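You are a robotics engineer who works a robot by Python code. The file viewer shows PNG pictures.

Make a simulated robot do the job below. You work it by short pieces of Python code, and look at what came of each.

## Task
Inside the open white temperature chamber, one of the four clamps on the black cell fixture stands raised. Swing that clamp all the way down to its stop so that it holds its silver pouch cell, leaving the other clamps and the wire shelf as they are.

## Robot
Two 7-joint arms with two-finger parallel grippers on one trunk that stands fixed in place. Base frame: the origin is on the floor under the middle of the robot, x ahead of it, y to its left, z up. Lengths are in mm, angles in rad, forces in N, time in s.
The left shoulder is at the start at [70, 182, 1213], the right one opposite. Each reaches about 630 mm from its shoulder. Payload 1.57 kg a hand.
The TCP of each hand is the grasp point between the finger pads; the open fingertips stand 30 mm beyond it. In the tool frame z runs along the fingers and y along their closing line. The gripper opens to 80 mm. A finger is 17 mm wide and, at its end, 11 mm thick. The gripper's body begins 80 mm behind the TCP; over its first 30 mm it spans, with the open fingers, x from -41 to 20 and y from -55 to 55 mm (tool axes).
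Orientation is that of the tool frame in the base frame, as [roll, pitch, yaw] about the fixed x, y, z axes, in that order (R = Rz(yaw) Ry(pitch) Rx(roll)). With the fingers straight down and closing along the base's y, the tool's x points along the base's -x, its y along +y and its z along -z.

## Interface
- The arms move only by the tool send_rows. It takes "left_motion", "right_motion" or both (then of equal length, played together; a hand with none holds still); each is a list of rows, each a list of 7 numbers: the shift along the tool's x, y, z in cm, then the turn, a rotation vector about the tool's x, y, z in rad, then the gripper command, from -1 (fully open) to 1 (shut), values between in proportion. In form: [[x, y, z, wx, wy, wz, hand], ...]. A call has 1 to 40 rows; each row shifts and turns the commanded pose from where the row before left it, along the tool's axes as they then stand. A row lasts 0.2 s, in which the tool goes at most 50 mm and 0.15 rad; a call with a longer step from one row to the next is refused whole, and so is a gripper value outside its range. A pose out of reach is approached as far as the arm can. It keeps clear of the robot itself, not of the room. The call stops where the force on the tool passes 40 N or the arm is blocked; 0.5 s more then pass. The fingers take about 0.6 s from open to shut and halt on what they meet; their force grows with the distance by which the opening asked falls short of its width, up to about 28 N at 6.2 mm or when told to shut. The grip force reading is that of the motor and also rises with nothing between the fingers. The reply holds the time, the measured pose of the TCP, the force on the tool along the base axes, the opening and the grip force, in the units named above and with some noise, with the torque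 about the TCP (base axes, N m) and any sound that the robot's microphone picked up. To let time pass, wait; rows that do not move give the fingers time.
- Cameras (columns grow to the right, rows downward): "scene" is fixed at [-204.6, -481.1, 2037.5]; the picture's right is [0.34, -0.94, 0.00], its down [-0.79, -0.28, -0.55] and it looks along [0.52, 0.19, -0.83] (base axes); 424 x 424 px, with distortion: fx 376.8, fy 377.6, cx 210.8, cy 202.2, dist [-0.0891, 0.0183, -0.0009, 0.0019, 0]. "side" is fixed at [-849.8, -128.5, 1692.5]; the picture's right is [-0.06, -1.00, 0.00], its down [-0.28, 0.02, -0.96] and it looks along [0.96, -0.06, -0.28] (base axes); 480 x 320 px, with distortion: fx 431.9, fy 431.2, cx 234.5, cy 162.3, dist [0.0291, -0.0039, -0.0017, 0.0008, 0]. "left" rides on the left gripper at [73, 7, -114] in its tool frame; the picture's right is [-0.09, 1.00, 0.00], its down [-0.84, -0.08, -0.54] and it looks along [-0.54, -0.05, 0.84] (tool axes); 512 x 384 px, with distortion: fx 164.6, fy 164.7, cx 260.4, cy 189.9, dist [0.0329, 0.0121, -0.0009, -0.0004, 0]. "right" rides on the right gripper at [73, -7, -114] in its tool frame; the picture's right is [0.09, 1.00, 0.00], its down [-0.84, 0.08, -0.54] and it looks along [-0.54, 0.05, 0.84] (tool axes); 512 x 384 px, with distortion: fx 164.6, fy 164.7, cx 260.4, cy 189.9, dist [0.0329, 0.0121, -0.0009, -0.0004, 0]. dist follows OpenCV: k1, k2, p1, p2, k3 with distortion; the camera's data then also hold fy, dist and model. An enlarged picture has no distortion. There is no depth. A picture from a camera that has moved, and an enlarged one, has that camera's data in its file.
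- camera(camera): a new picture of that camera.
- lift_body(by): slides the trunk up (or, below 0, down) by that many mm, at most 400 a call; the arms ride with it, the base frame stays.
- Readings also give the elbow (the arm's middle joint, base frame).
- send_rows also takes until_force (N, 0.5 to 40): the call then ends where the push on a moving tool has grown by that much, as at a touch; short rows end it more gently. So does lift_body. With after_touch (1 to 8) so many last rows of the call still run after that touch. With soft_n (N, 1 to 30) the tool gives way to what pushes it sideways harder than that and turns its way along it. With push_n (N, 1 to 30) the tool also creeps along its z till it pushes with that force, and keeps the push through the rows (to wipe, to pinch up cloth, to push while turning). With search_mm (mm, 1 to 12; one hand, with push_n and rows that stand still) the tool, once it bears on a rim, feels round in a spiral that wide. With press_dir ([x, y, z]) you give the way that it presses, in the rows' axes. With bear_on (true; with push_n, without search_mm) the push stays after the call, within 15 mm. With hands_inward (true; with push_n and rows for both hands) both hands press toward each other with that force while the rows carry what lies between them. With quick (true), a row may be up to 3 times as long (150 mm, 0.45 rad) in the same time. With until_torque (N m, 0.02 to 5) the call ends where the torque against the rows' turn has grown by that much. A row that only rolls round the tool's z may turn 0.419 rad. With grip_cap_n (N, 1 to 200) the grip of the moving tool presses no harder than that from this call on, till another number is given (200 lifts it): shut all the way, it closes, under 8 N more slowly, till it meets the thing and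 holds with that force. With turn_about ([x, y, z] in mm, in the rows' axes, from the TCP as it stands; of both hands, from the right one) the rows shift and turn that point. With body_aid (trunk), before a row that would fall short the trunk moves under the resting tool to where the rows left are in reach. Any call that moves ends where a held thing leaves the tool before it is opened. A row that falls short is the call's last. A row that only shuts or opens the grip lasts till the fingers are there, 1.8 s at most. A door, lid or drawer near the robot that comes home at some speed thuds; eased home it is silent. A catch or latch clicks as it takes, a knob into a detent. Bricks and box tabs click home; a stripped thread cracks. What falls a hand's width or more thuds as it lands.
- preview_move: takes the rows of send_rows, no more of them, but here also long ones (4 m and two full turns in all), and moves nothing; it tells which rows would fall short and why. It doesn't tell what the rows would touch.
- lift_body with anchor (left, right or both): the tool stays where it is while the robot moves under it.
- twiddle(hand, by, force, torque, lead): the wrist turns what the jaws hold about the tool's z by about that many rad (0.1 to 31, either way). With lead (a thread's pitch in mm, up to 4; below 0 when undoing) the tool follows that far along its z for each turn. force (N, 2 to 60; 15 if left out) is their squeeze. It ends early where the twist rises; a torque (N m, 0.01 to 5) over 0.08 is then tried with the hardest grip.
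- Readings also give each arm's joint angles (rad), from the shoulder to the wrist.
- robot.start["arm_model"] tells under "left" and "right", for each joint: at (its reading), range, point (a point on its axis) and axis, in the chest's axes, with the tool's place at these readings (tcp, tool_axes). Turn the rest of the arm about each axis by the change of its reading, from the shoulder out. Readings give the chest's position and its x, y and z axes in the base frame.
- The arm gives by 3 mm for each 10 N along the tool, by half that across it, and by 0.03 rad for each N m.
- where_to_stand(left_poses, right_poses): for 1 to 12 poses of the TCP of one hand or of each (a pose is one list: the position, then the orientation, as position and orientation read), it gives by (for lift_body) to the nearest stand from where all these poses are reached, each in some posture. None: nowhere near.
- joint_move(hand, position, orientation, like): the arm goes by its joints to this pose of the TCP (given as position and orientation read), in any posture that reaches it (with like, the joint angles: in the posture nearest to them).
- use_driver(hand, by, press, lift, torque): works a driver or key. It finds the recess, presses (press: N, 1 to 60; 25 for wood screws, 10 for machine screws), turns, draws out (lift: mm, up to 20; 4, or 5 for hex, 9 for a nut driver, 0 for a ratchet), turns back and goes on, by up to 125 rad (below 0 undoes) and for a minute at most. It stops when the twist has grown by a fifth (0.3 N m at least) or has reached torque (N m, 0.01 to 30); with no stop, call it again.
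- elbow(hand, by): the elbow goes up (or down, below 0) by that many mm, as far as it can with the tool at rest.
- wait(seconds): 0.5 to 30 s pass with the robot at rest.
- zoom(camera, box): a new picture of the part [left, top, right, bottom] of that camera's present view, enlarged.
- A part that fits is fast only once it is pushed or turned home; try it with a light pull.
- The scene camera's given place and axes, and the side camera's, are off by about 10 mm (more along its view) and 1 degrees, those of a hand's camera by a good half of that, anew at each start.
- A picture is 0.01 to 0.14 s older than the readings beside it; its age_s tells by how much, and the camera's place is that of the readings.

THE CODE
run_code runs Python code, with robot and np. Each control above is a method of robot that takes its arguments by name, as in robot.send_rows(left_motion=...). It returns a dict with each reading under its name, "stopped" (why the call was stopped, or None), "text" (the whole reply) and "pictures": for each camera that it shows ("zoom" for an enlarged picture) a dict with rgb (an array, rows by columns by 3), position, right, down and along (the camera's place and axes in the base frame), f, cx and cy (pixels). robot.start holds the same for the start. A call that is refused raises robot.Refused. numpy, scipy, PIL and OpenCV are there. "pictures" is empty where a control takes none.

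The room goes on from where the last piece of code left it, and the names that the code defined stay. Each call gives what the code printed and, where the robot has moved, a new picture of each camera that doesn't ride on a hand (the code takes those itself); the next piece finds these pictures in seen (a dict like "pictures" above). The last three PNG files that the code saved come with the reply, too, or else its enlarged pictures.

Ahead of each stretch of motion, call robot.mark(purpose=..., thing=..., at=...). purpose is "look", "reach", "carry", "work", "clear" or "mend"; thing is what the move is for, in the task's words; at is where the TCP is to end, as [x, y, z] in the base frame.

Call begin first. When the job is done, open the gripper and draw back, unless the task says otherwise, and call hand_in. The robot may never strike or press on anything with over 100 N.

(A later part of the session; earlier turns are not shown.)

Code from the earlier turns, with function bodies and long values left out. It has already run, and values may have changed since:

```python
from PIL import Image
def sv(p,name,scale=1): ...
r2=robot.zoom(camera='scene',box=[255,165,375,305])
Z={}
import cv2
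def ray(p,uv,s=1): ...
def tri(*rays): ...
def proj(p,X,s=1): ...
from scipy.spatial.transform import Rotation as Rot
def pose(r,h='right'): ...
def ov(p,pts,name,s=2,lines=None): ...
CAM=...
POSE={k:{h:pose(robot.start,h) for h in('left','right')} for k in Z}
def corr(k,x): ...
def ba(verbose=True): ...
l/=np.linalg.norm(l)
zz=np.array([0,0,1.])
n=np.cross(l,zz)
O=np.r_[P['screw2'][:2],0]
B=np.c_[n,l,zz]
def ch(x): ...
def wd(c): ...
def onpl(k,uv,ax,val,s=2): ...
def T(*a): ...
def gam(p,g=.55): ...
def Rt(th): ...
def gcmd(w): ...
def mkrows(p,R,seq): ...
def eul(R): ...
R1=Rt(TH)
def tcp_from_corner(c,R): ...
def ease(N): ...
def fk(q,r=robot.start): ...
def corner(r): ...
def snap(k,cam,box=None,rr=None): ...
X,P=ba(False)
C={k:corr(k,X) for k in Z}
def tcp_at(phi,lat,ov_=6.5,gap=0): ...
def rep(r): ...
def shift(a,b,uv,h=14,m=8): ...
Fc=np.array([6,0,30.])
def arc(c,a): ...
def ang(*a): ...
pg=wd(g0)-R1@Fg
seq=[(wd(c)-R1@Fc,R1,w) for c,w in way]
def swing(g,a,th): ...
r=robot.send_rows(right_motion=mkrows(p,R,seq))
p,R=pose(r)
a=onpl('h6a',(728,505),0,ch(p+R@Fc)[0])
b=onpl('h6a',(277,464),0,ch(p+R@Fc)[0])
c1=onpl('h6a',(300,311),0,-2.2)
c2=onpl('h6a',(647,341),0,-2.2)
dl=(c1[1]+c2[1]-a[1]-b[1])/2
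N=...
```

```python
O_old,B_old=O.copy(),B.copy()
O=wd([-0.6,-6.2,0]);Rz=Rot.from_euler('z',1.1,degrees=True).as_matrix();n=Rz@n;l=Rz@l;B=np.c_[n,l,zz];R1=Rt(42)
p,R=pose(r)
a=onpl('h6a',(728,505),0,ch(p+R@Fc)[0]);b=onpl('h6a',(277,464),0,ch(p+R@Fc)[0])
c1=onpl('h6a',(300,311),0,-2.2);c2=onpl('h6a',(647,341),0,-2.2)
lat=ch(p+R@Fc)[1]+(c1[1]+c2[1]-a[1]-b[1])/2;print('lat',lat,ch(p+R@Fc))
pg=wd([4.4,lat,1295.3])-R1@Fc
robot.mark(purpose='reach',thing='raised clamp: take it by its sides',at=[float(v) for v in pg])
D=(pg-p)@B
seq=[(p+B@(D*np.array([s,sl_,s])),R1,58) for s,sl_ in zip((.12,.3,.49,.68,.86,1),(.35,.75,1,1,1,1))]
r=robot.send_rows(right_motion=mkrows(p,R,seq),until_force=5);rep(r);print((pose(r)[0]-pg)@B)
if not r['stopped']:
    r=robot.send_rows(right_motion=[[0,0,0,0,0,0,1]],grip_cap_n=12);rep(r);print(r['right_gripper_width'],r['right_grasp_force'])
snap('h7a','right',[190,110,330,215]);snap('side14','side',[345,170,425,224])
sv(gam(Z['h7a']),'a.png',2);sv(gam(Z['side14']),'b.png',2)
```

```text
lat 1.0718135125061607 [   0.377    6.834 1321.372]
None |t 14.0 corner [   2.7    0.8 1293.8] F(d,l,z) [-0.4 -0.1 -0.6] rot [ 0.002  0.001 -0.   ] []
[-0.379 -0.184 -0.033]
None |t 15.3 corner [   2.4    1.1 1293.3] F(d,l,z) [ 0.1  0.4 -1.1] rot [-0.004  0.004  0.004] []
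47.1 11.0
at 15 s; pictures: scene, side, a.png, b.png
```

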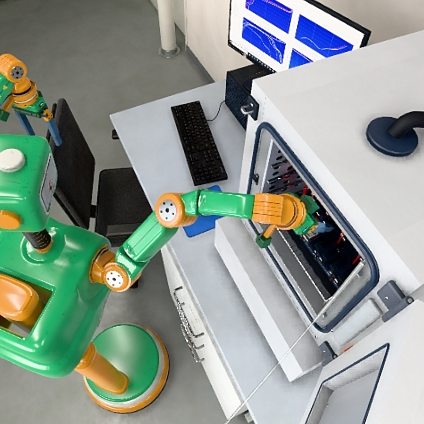

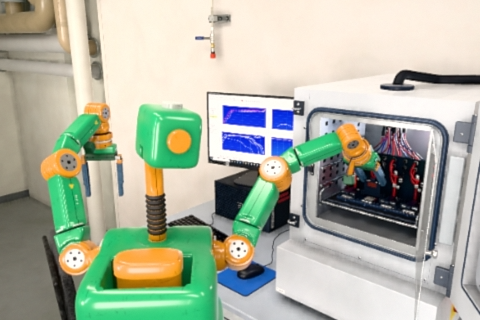

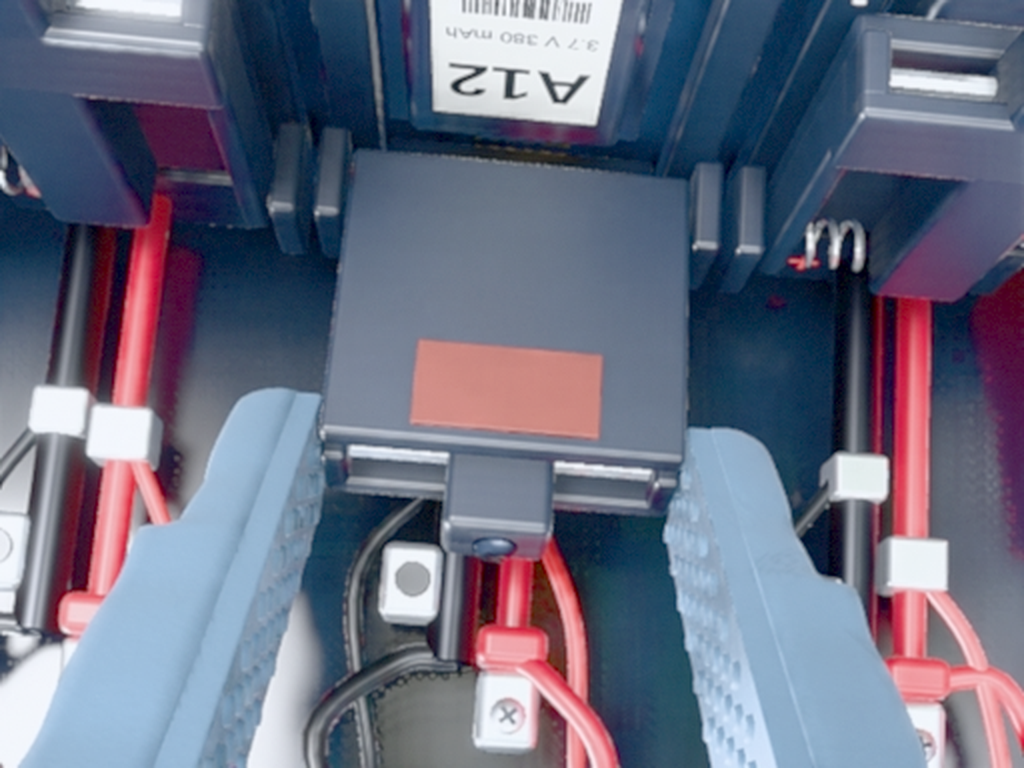

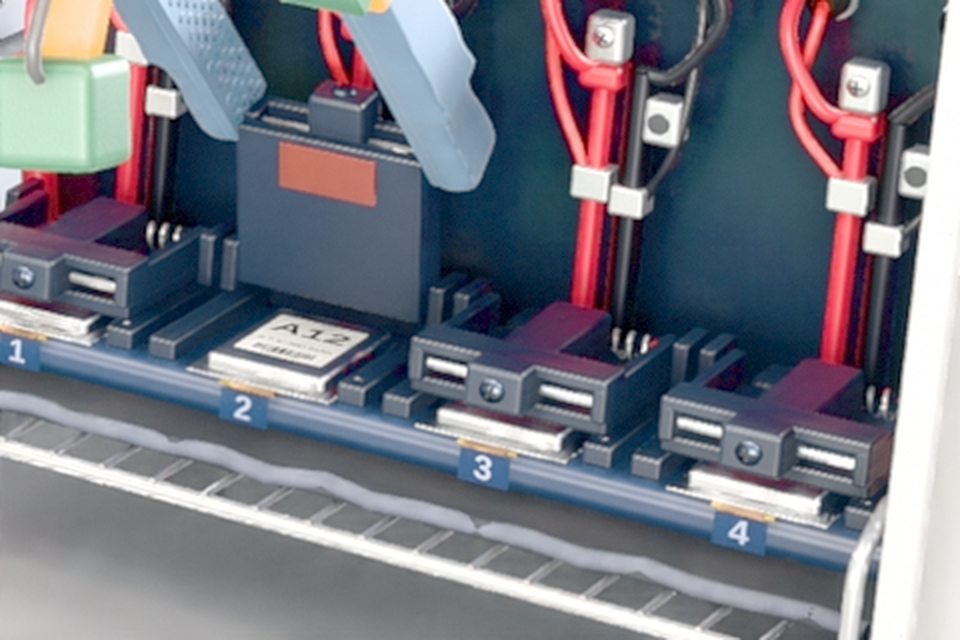

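```python
p,R=pose(r);Fg=np.array([1.6,0,26.]);g0=ch(p+R@Fg);print(g0)
def swing(a):
    th=42-27*min(a,80)/80;return (wd(arc(g0,a))-Rt(th)@Fg,Rt(th),0)
robot.mark(purpose='work',thing='raised clamp: swing it down to its stop',at=[float(v) for v in swing(80)[0]])
seq=[swing(a) for a in(2,6,11,17,23,29,35,41,47,53,58)]
r=robot.send_rows(right_motion=mkrows(swing(0)[0],R1,seq),until_force=12);rep(r);print((pose(r)[0]-seq[-1][0])@B,r['right_gripper_width'],r['right_wrist_torque'],ch(r['right_elbow']))
snap('h8a','right',[190,110,330,215]);snap('side16','side',[345,170,425,224]);snap('sc12','scene',[280,195,350,265])
sv(gam(Z['h8a']),'a.png',2);sv(gam(Z['side16']),'b.png',2);sv(gam(Z['sc12']),'c.png',2)
```

```text
[   3.712    1.062 1300.746]
None |t 18.1 corner [ -25.4    0.5 1266.9] F(d,l,z) [-0.5  0.8  0.2] rot [ 0.001 -0.334  0.006] []
[-0.965 -0.517 -0.813] 47.1 [0.07, -0.02, 0.1] [-331.799  184.232 1378.3  ]
at 18 s; pictures: scene, side, a.png, b.png, c.png
```

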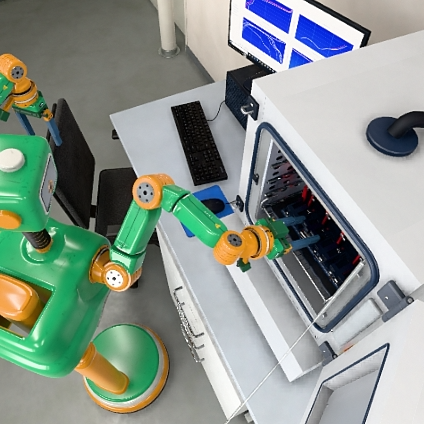

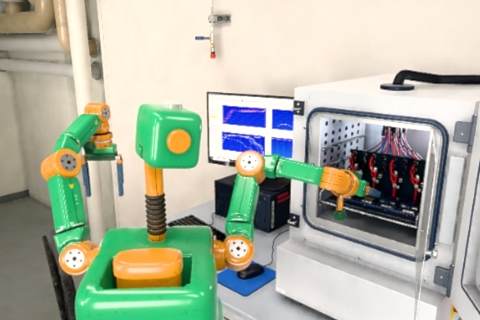

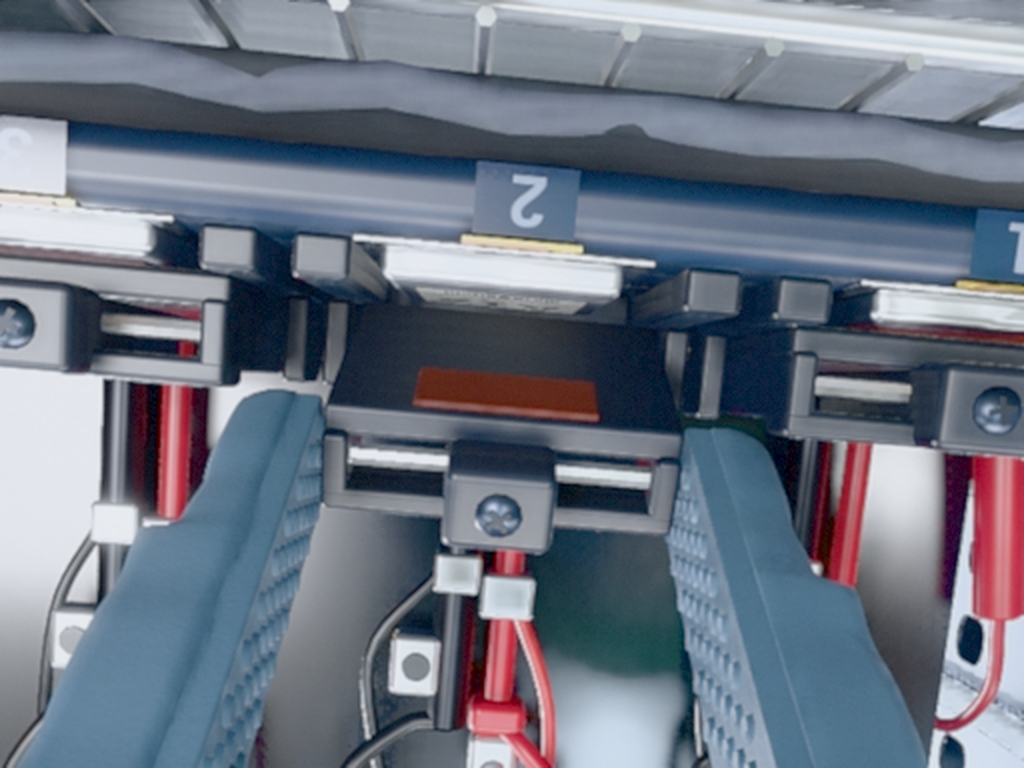

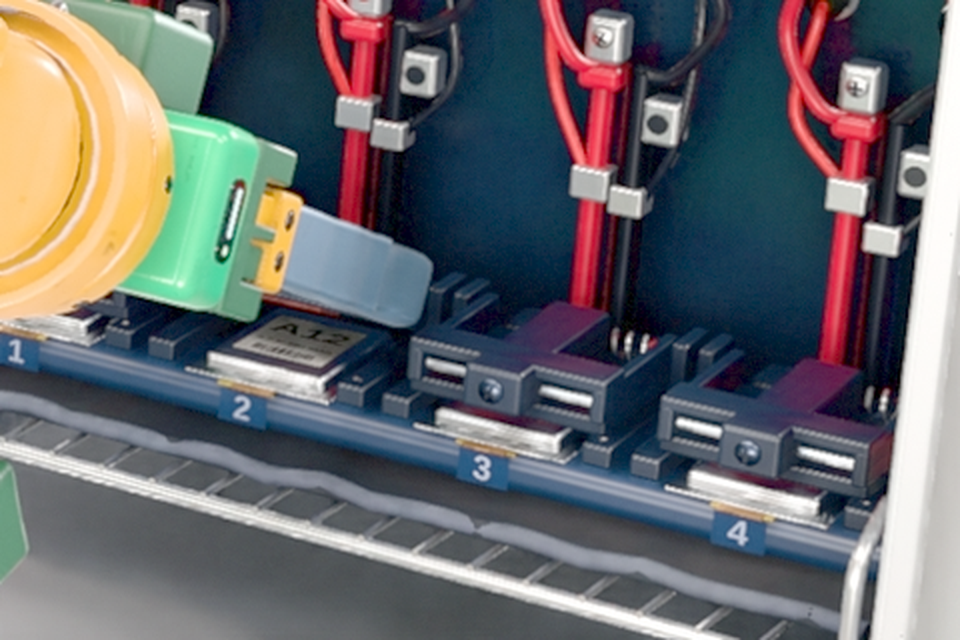

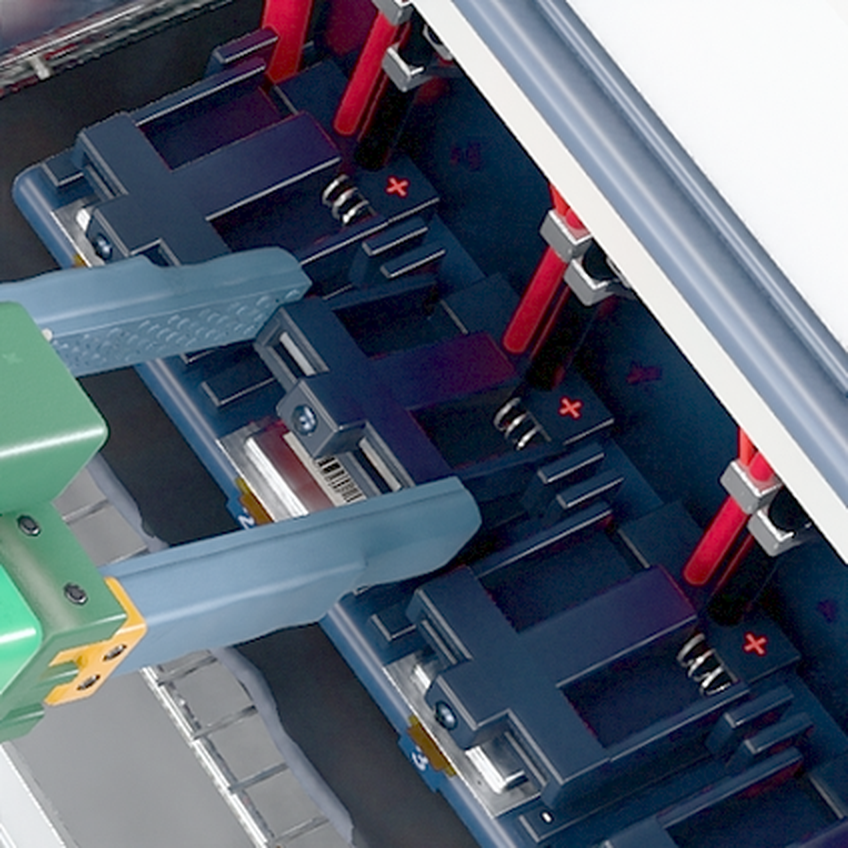

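```python
print(ang(('h8a',(497,516)),('sc12',(305,418))))
p,R=pose(r)
for nm,uv in[('n1 side',(788,430)),('n3 side',(222,382)),('fingL outer',(785,470)),('fingR outer',(216,440)),('clampL',(672,520)),('clampR',(324,495))]:print(nm,onpl('h8a',uv,0,-31).round(1))
robot.mark(purpose='work',thing='raised clamp: swing it down to its stop',at=[float(v) for v in swing(80)[0]])
seq=[swing(a) for a in(62,66,69.5,72.5,75,77,79,80.5,82)]
r=robot.send_rows(right_motion=mkrows(*swing(58)[:2],seq),until_force=6);rep(r);print((pose(r)[0]-swing(80)[0])@B,r['right_gripper_width'],r['right_wrist_torque'])
snap('h9a','right',[180,110,340,230]);snap('side17','side',[345,170,425,224]);snap('sc13','scene',[280,195,350,265])
sv(gam(Z['h9a']),'a.png',2);sv(gam(Z['side17']),'b.png',2);sv(gam(Z['sc13']),'c.png',2)
```

```text
screw [ -35.2    1.5 1281.1] [0.1, 0.1] r 51.1
21.547261826512813
n1 side [ -31.    37.9 1267.4]
n3 side [ -31.   -34.2 1267.7]
fingL outer [ -31.    38.2 1272.5]
fingR outer [ -31.   -34.6 1275.1]
clampL [ -31.    24.4 1280.2]
clampR [ -31.   -20.6 1280.9]
None |t 20.1 corner [ -26.9   -0.1 1254.4] F(d,l,z) [-0.2 -0.4  3.3] rot [-0.004 -0.471  0.001] ['heard: click']
[-1.119 -1.303  1.39 ] 47.1 [-0.01, -0.09, 0.06]
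at 20 s; pictures: scene, side, a.png, b.png, c.png
```

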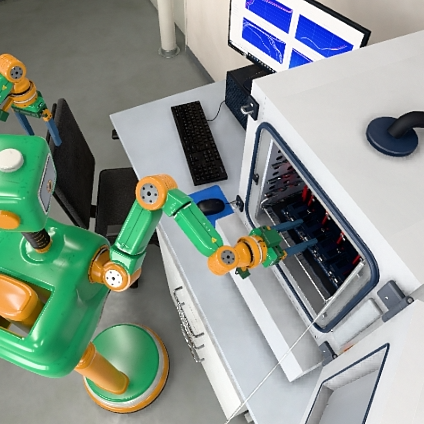

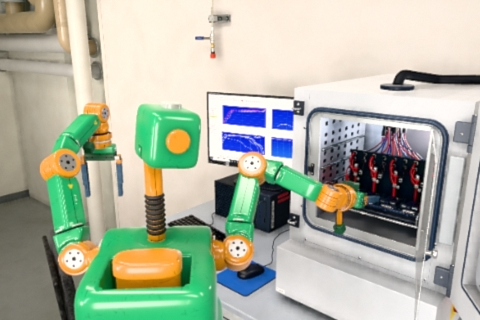

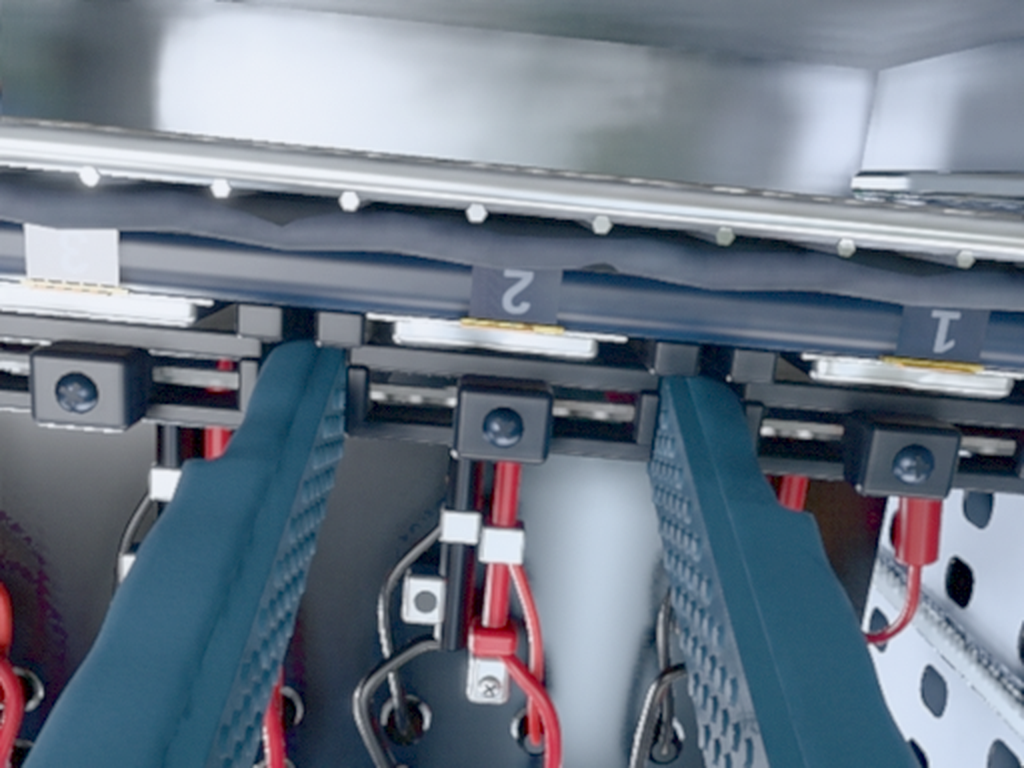

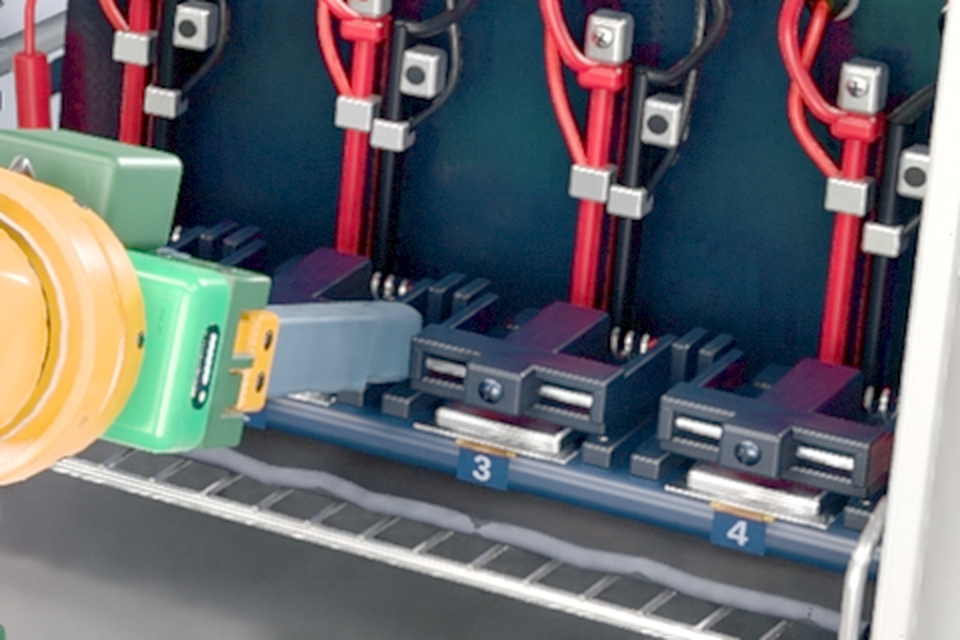

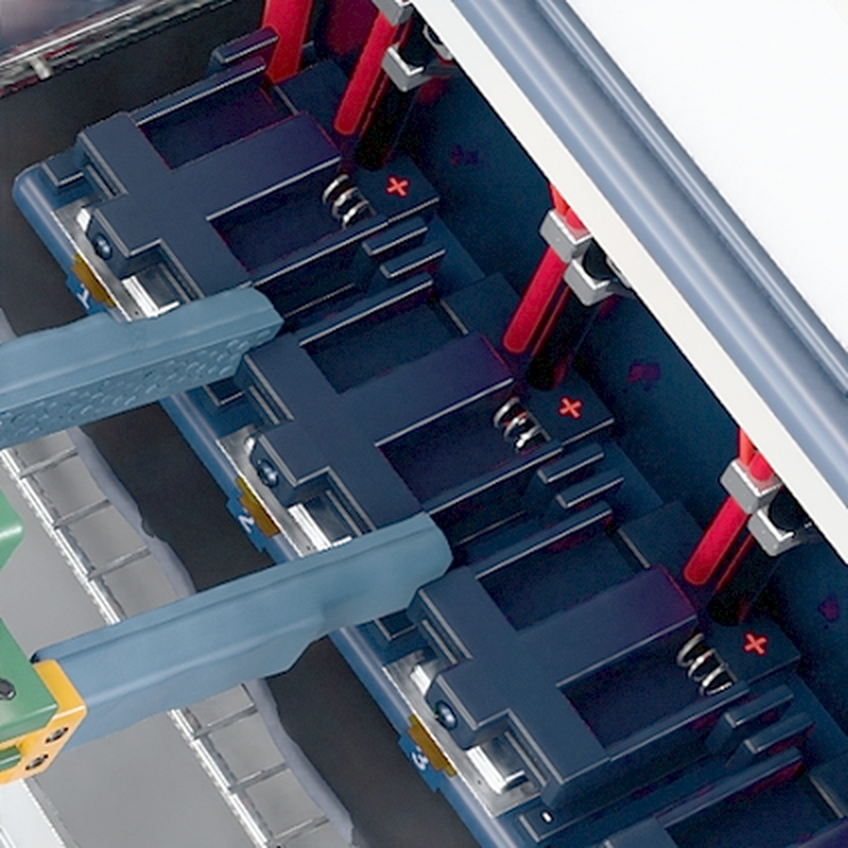

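```python
p,R=pose(r)
pend=wd([-190,0,1345])
robot.mark(purpose='clear',thing='closed clamp',at=[float(v) for v in pend])
r=robot.send_rows(right_motion=[[0,0,0,0,0,0,gcmd(50.3)]]);rep(r);print(r['right_gripper_width'],r['right_grasp_force'])
if r['right_gripper_width']>48.5:
    seq=[(p-n*d+zz*z,R,50.3) for d,z in((2,1.2),(6,1.8),(11,2.5),(16,3.5),(21,5))]
    r=robot.send_rows(right_motion=mkrows(p,R,seq),until_force=6);rep(r);print(r['right_gripper_width'])
snap('h10a','right',[180,110,340,230]);snap('sc14','scene',[280,195,350,265])
sv(gam(Z['h10a']),'a.png',2);sv(gam(Z['sc14']),'c.png',2)
```

```text
None |t 20.8 corner [ -26.     0.8 1253.1] F(d,l,z) [ 0.6 -0.   3.5] rot [-0.003 -0.476  0.   ] []
48.9 0.1
stopped in row 5 (right hand): the force on the tool changed by as much as was asked; the commanded pose now lies on the row's line, as far along as the tool got |t 22.7 corner [ -45.4   -0.7 1254.6] F(d,l,z) [ 1.1 -0.9 -3.6] rot [-0.004 -0.47   0.001] ["stopped in row 5 (right hand): the force on the tool changed by as much as was asked; the commanded pose now lies on the row's line, as far along as the tool got"]
49.1
at 23 s; pictures: scene, side, a.png, c.png
```

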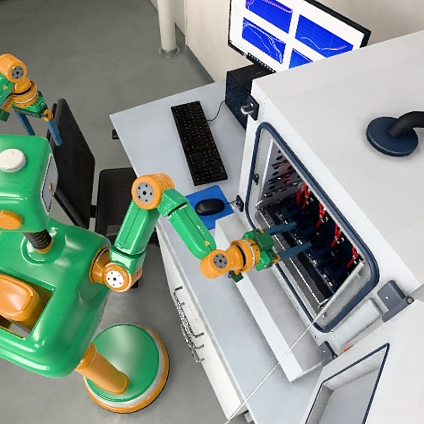

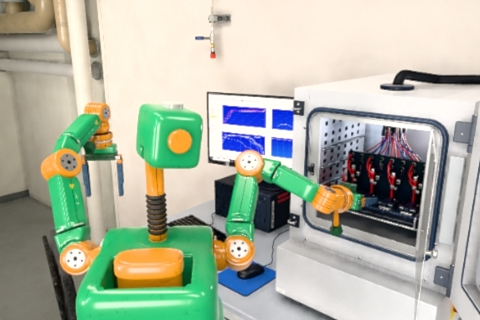

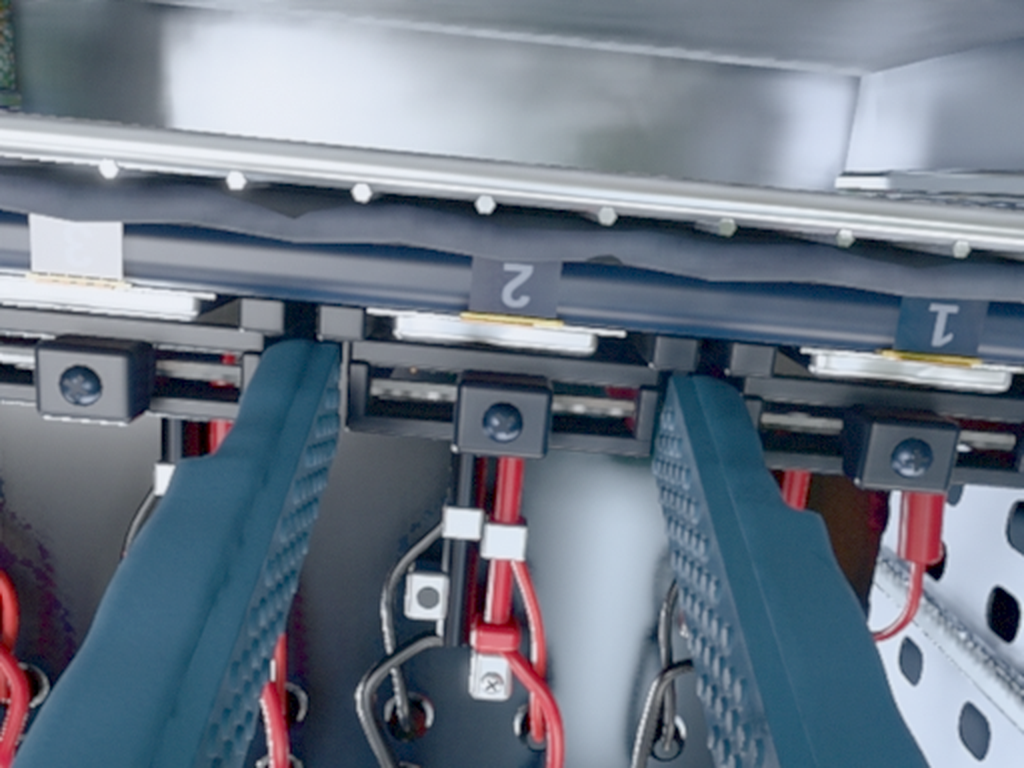

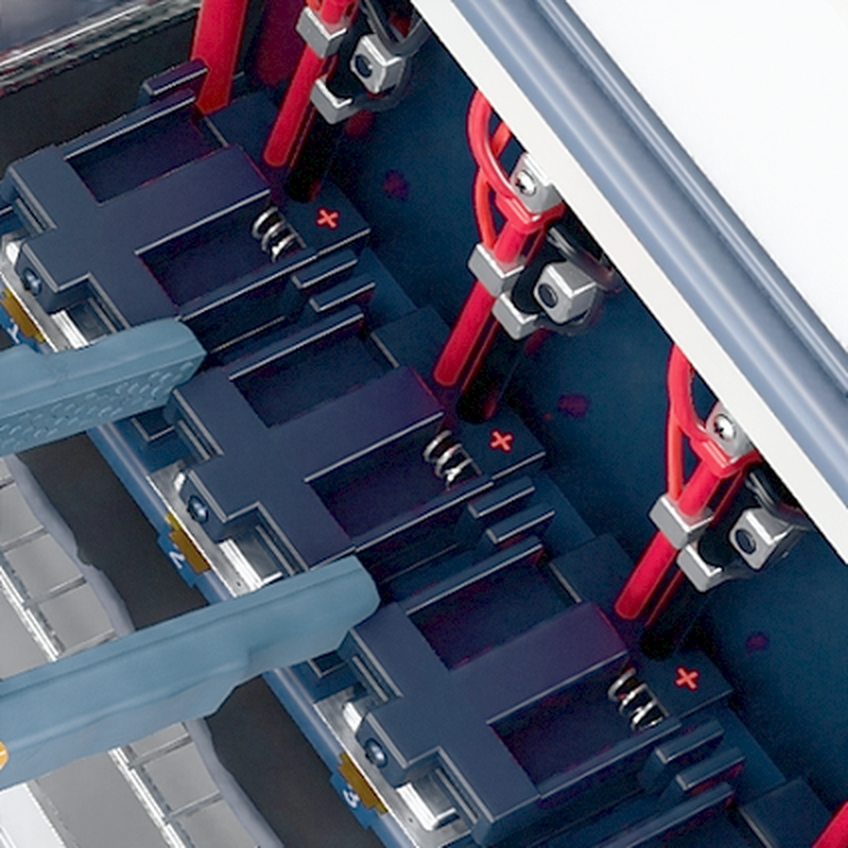

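```python
snap('side18','side',[290,170,470,290]);snap('sc15','scene',[295,225,365,295]);snap('sc16','scene',[255,165,375,305])
Z['sc0']=r2['pictures']['zoom'];CAM['sc0']='scene';POSE['sc0']=POSE['sc1'];C['sc0']=corr('sc0',X)
for a,b in[((570,407),(501,440)),((397,187),(328,218)),((755,644),(686,678))]:
    print('fixture',(onpl('sc14',b,2,1262)-onpl('sc13',a,2,1262)).round(1))
def pair(a,b,name,s=2):
    im=Image.fromarray(np.hstack([gam(Z[a],.7)['rgb'],gam(Z[b],.7)['rgb']]));im.resize((im.width*s,im.height*s),Image.LANCZOS).save(name)
pair('sc3','sc15','a.png');pair('sc0','sc16','b.png');pair('side4','side18','c.png')
```

```text
fixture [-17.2  -0.1   0. ]
fixture [-17.5  -0.    0. ]
fixture [-16.8   0.    0. ]
at 23 s; pictures: a.png, b.png, c.png
```

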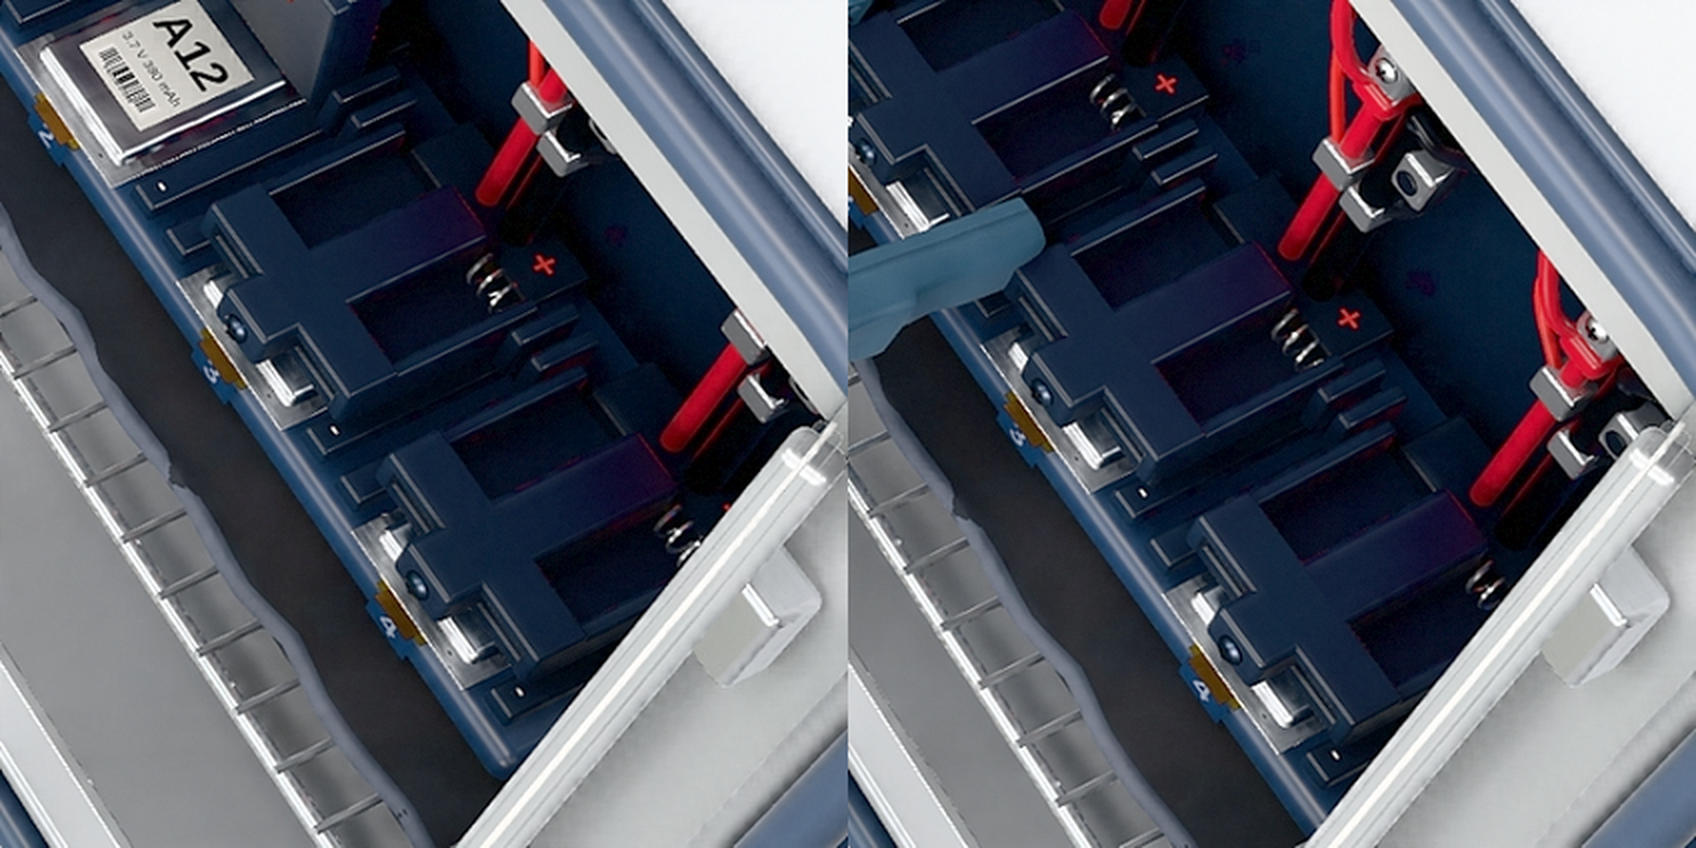

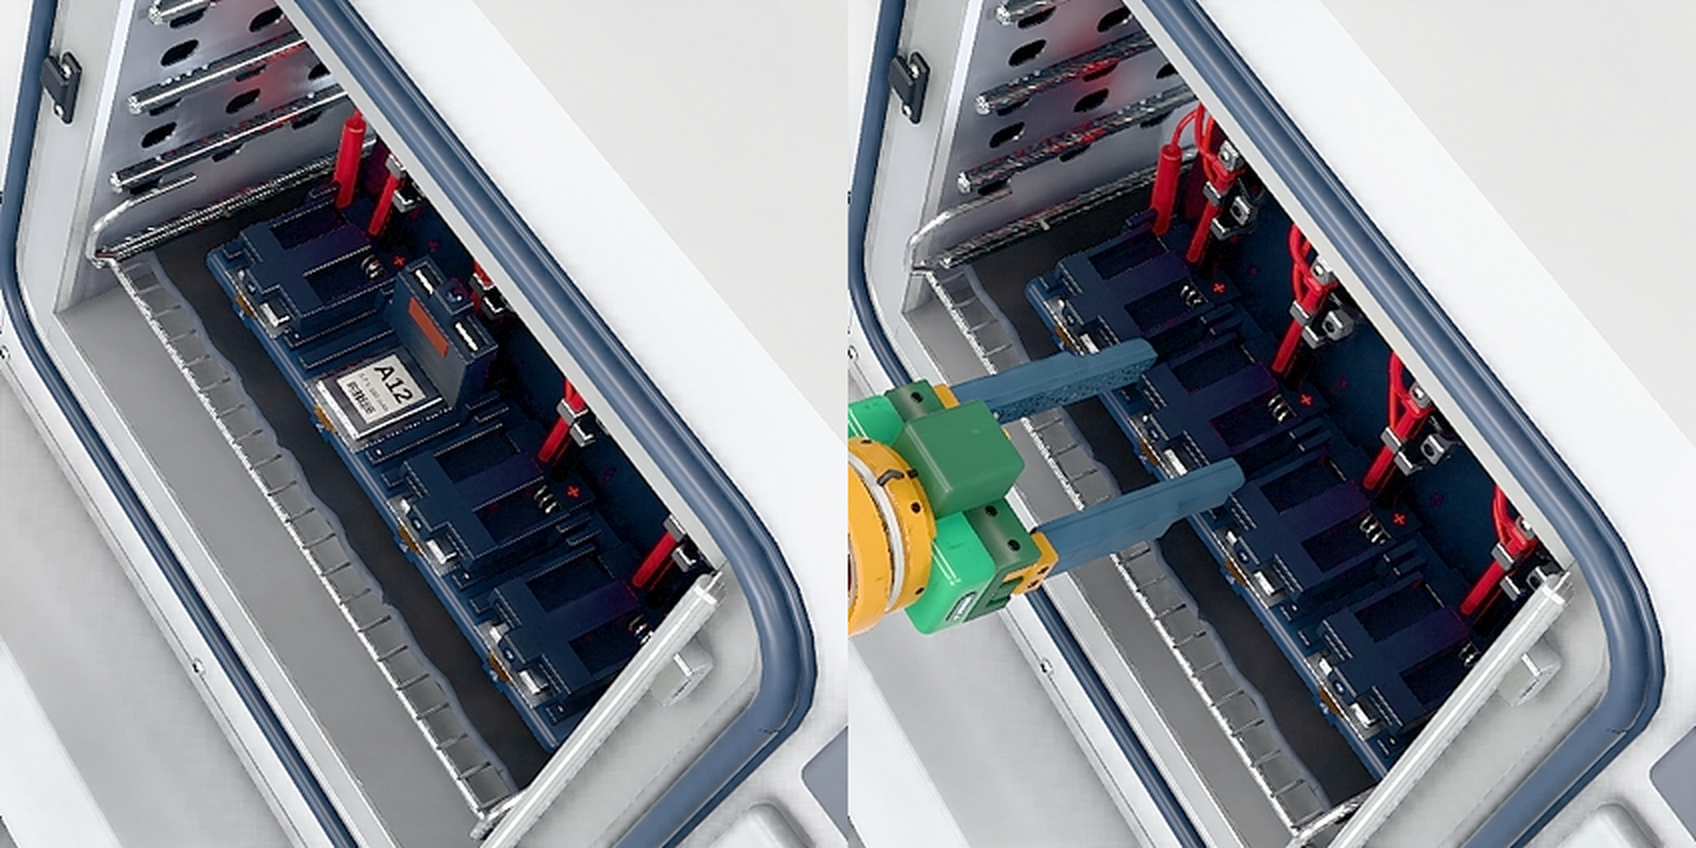

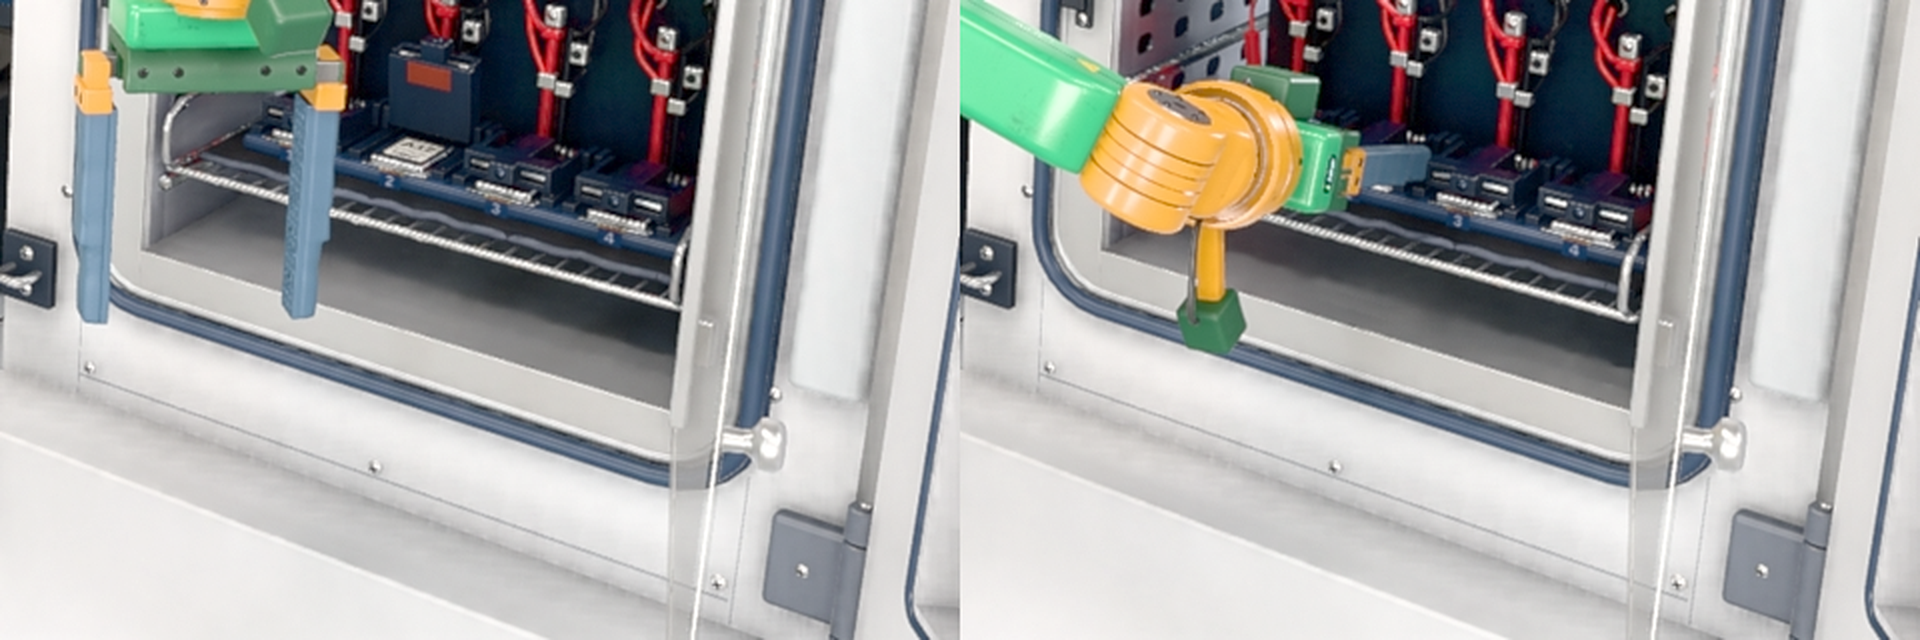

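```python
def shelf_off(k):
    A=cv2.cvtColor(Z['sc3']['rgb'],cv2.COLOR_RGB2GRAY);Bm=cv2.cvtColor(Z[k]['rgb'],cv2.COLOR_RGB2GRAY)
    c=onpl('sc3',(175,560),2,1231);best=[]
    t=cv2.getRectSubPix(A,(60,110),(87.25,279.75)).astype(np.float32)
    for d in np.arange(-25,6,.1):
        u,v=proj(C['sc3'],wd(c)+B_old[:,0]*d)[0]
        s=cv2.getRectSubPix(Bm,(60,110),(float(u),float(v))).astype(np.float32);best.append((np.corrcoef(s.ravel(),t.ravel())[0,1],d))
    return np.round(max(best),2)
print('shelf',shelf_off('sc15'))
p,R=pose(r);n0=B_old[:,0]
seq=[(p+n0*d-zz*z+l*y,R,50.3) for d,z,y in((3,.6,.2),(7.5,.8,.4),(12,.8,.5),(15.5,.8,.6),(17.5,.8,.6),(18.7,.8,.6))]
robot.mark(purpose='mend',thing='wire shelf: slide it back to its place',at=[float(v) for v in seq[-1][0]])
r=robot.send_rows(right_motion=mkrows(p,R,seq),until_force=12);rep(r);print(r['right_gripper_width'])
snap('sc17','scene',[295,225,365,295]);print('shelf',shelf_off('sc17'))
snap('h11a','right',[205,135,315,217]);snap('sc18','scene',[280,195,350,265])
sv(gam(Z['h11a']),'a.png',2);sv(gam(Z['sc18']),'c.png',2)
```

```text
shelf [  0.97 -15.6 ]
None |t 24.2 corner [ -29.8    0.2 1255.6] F(d,l,z) [-3.3 -1.1 -1.1] rot [-0.005 -0.47   0.   ] []
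49.1
shelf [ 0.98 -1.4 ]
at 24 s; pictures: scene, side, a.png, c.png
```

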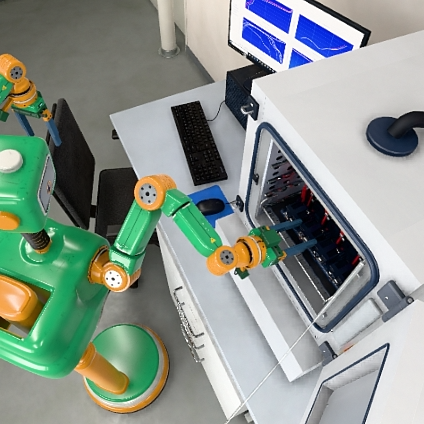

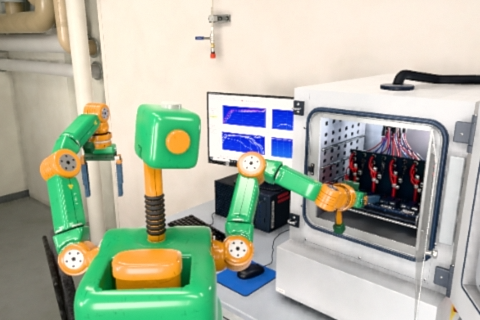

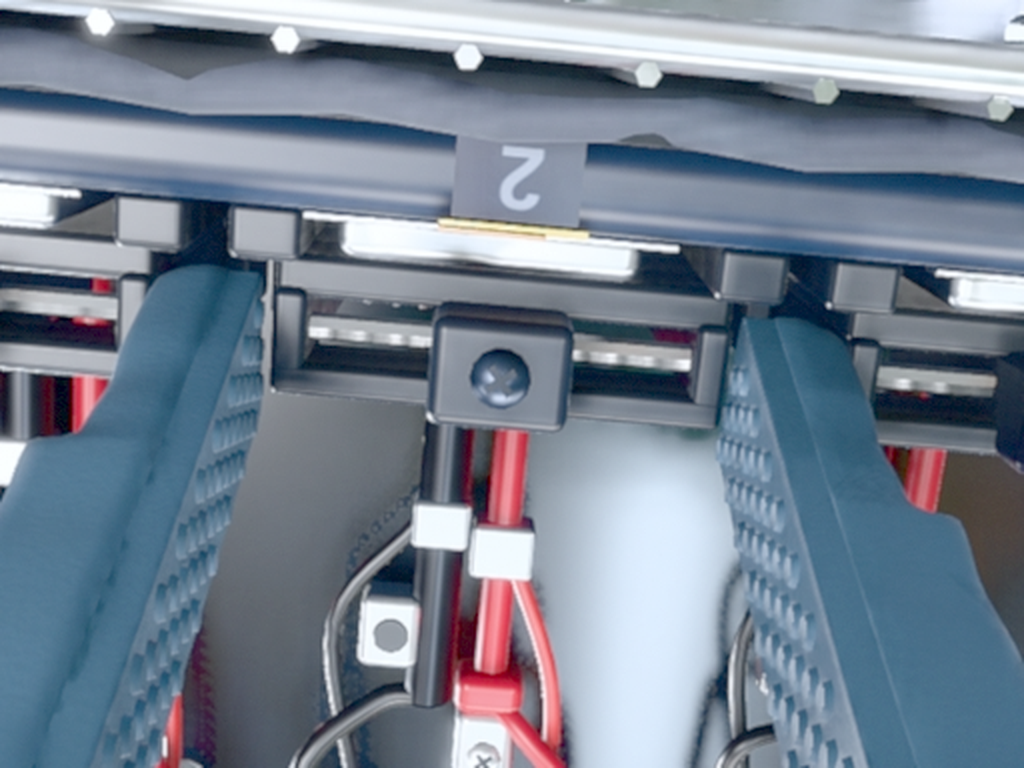

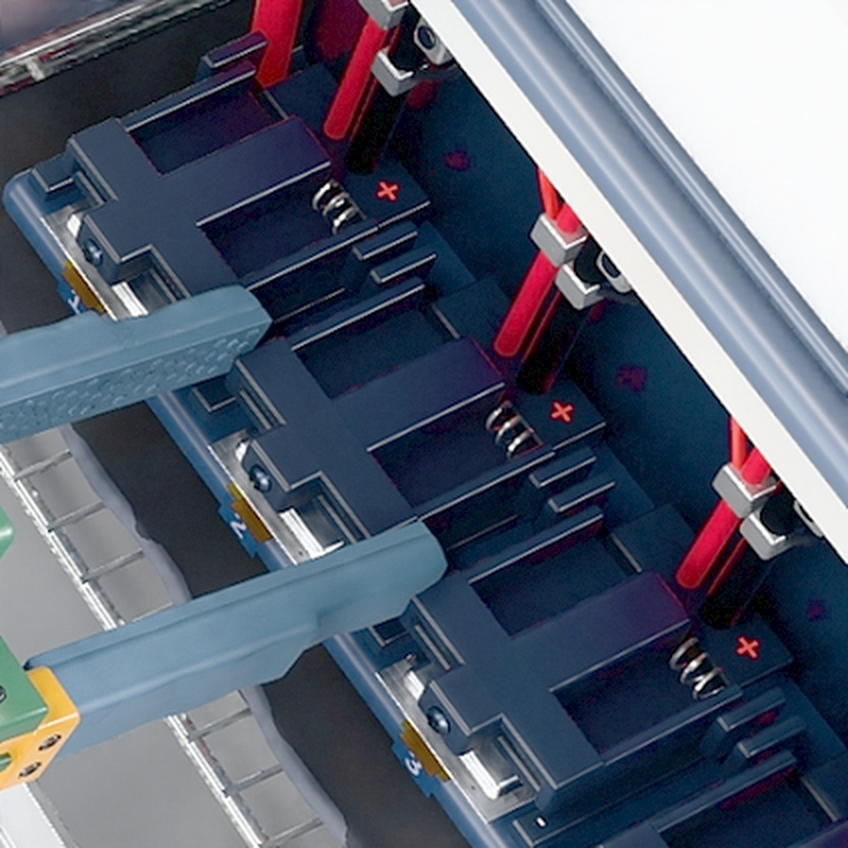

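```python
p,R=pose(r)
seq=[(p+n0*1.6-l*.2,R,50.3),(p+n0*1.6-l*.2,R,50.3),(p+n0*1.6-l*.2,R,48.1)]
robot.mark(purpose='mend',thing='wire shelf: slide it home and free the fingers',at=[float(v) for v in seq[-1][0]])
r=robot.send_rows(right_motion=mkrows(p,R,seq));rep(r);print(r['right_gripper_width'],r['right_grasp_force'])
snap('sc19','scene',[295,225,365,295]);print('shelf',shelf_off('sc19'))
snap('h12a','right',[205,135,315,217])
sv(gam(Z['h12a']),'a.png',2)
```

```text
None |t 25.8 corner [ -24.1    1.2 1255.9] F(d,l,z) [-0.8  1.2 -1.5] rot [-0.004 -0.467  0.001] []
47.1 3.3
shelf [0.98 0.1 ]
at 26 s; pictures: scene, side, a.png
```

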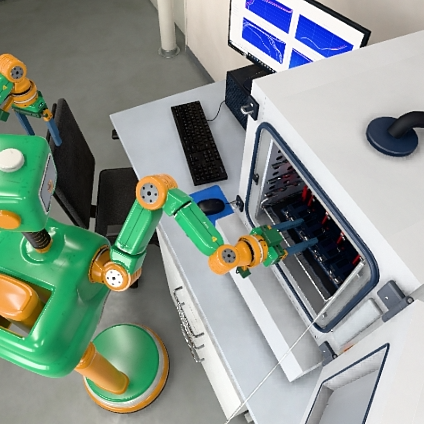

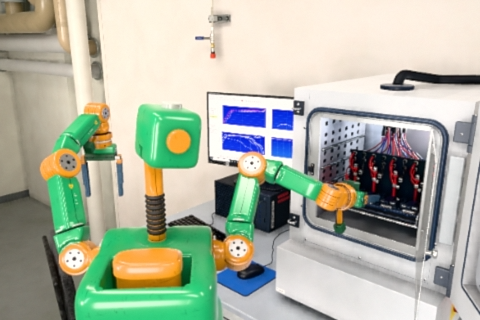

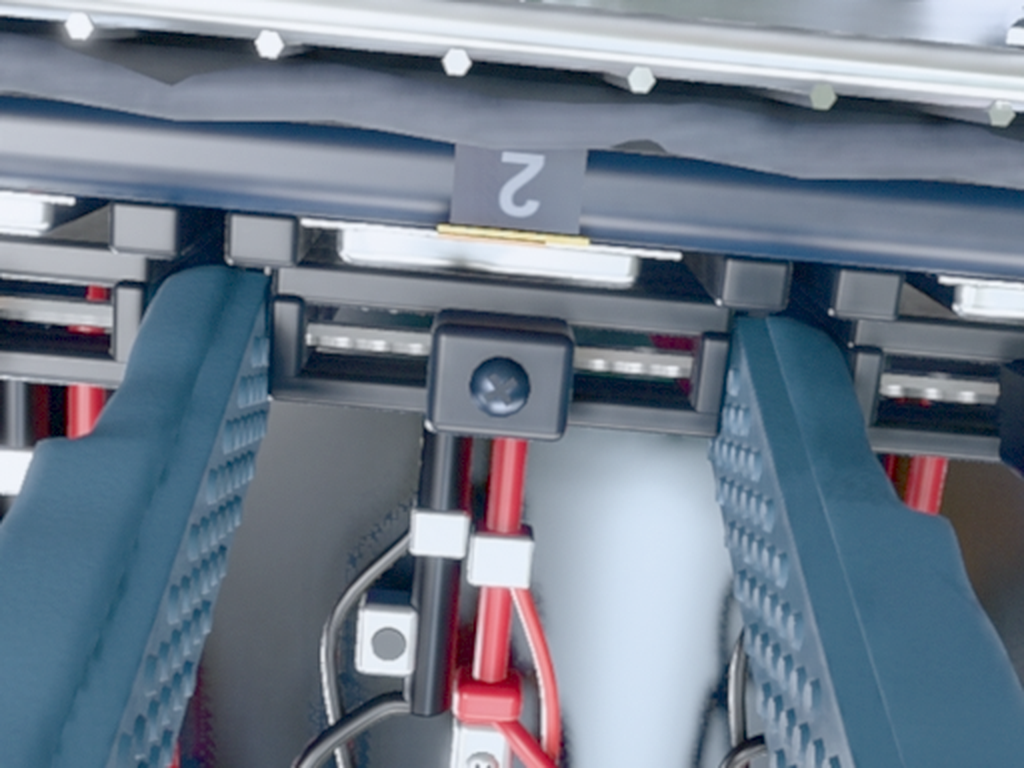

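```python
robot.mark(purpose='clear',thing='closed clamp',at=[float(v) for v in pend])
r=robot.send_rows(right_motion=[[0,0,0,0,0,0,gcmd(48.1)]]*2,grip_cap_n=1);rep(r);print(r['right_gripper_width'],r['right_grasp_force'])
snap('sc20','scene',[295,225,365,295]);print('shelf',shelf_off('sc20'))
snap('h13a','right',[205,135,315,217])
sv(gam(Z['h13a']),'a.png',2)
```

```text
None |t 26.3 corner [ -24.1    1.1 1255.9] F(d,l,z) [-1.   0.6 -1. ] rot [-0.002 -0.466  0.002] []
47.1 3.4
shelf [0.98 0.1 ]
at 26 s; pictures: scene, side, a.png
```

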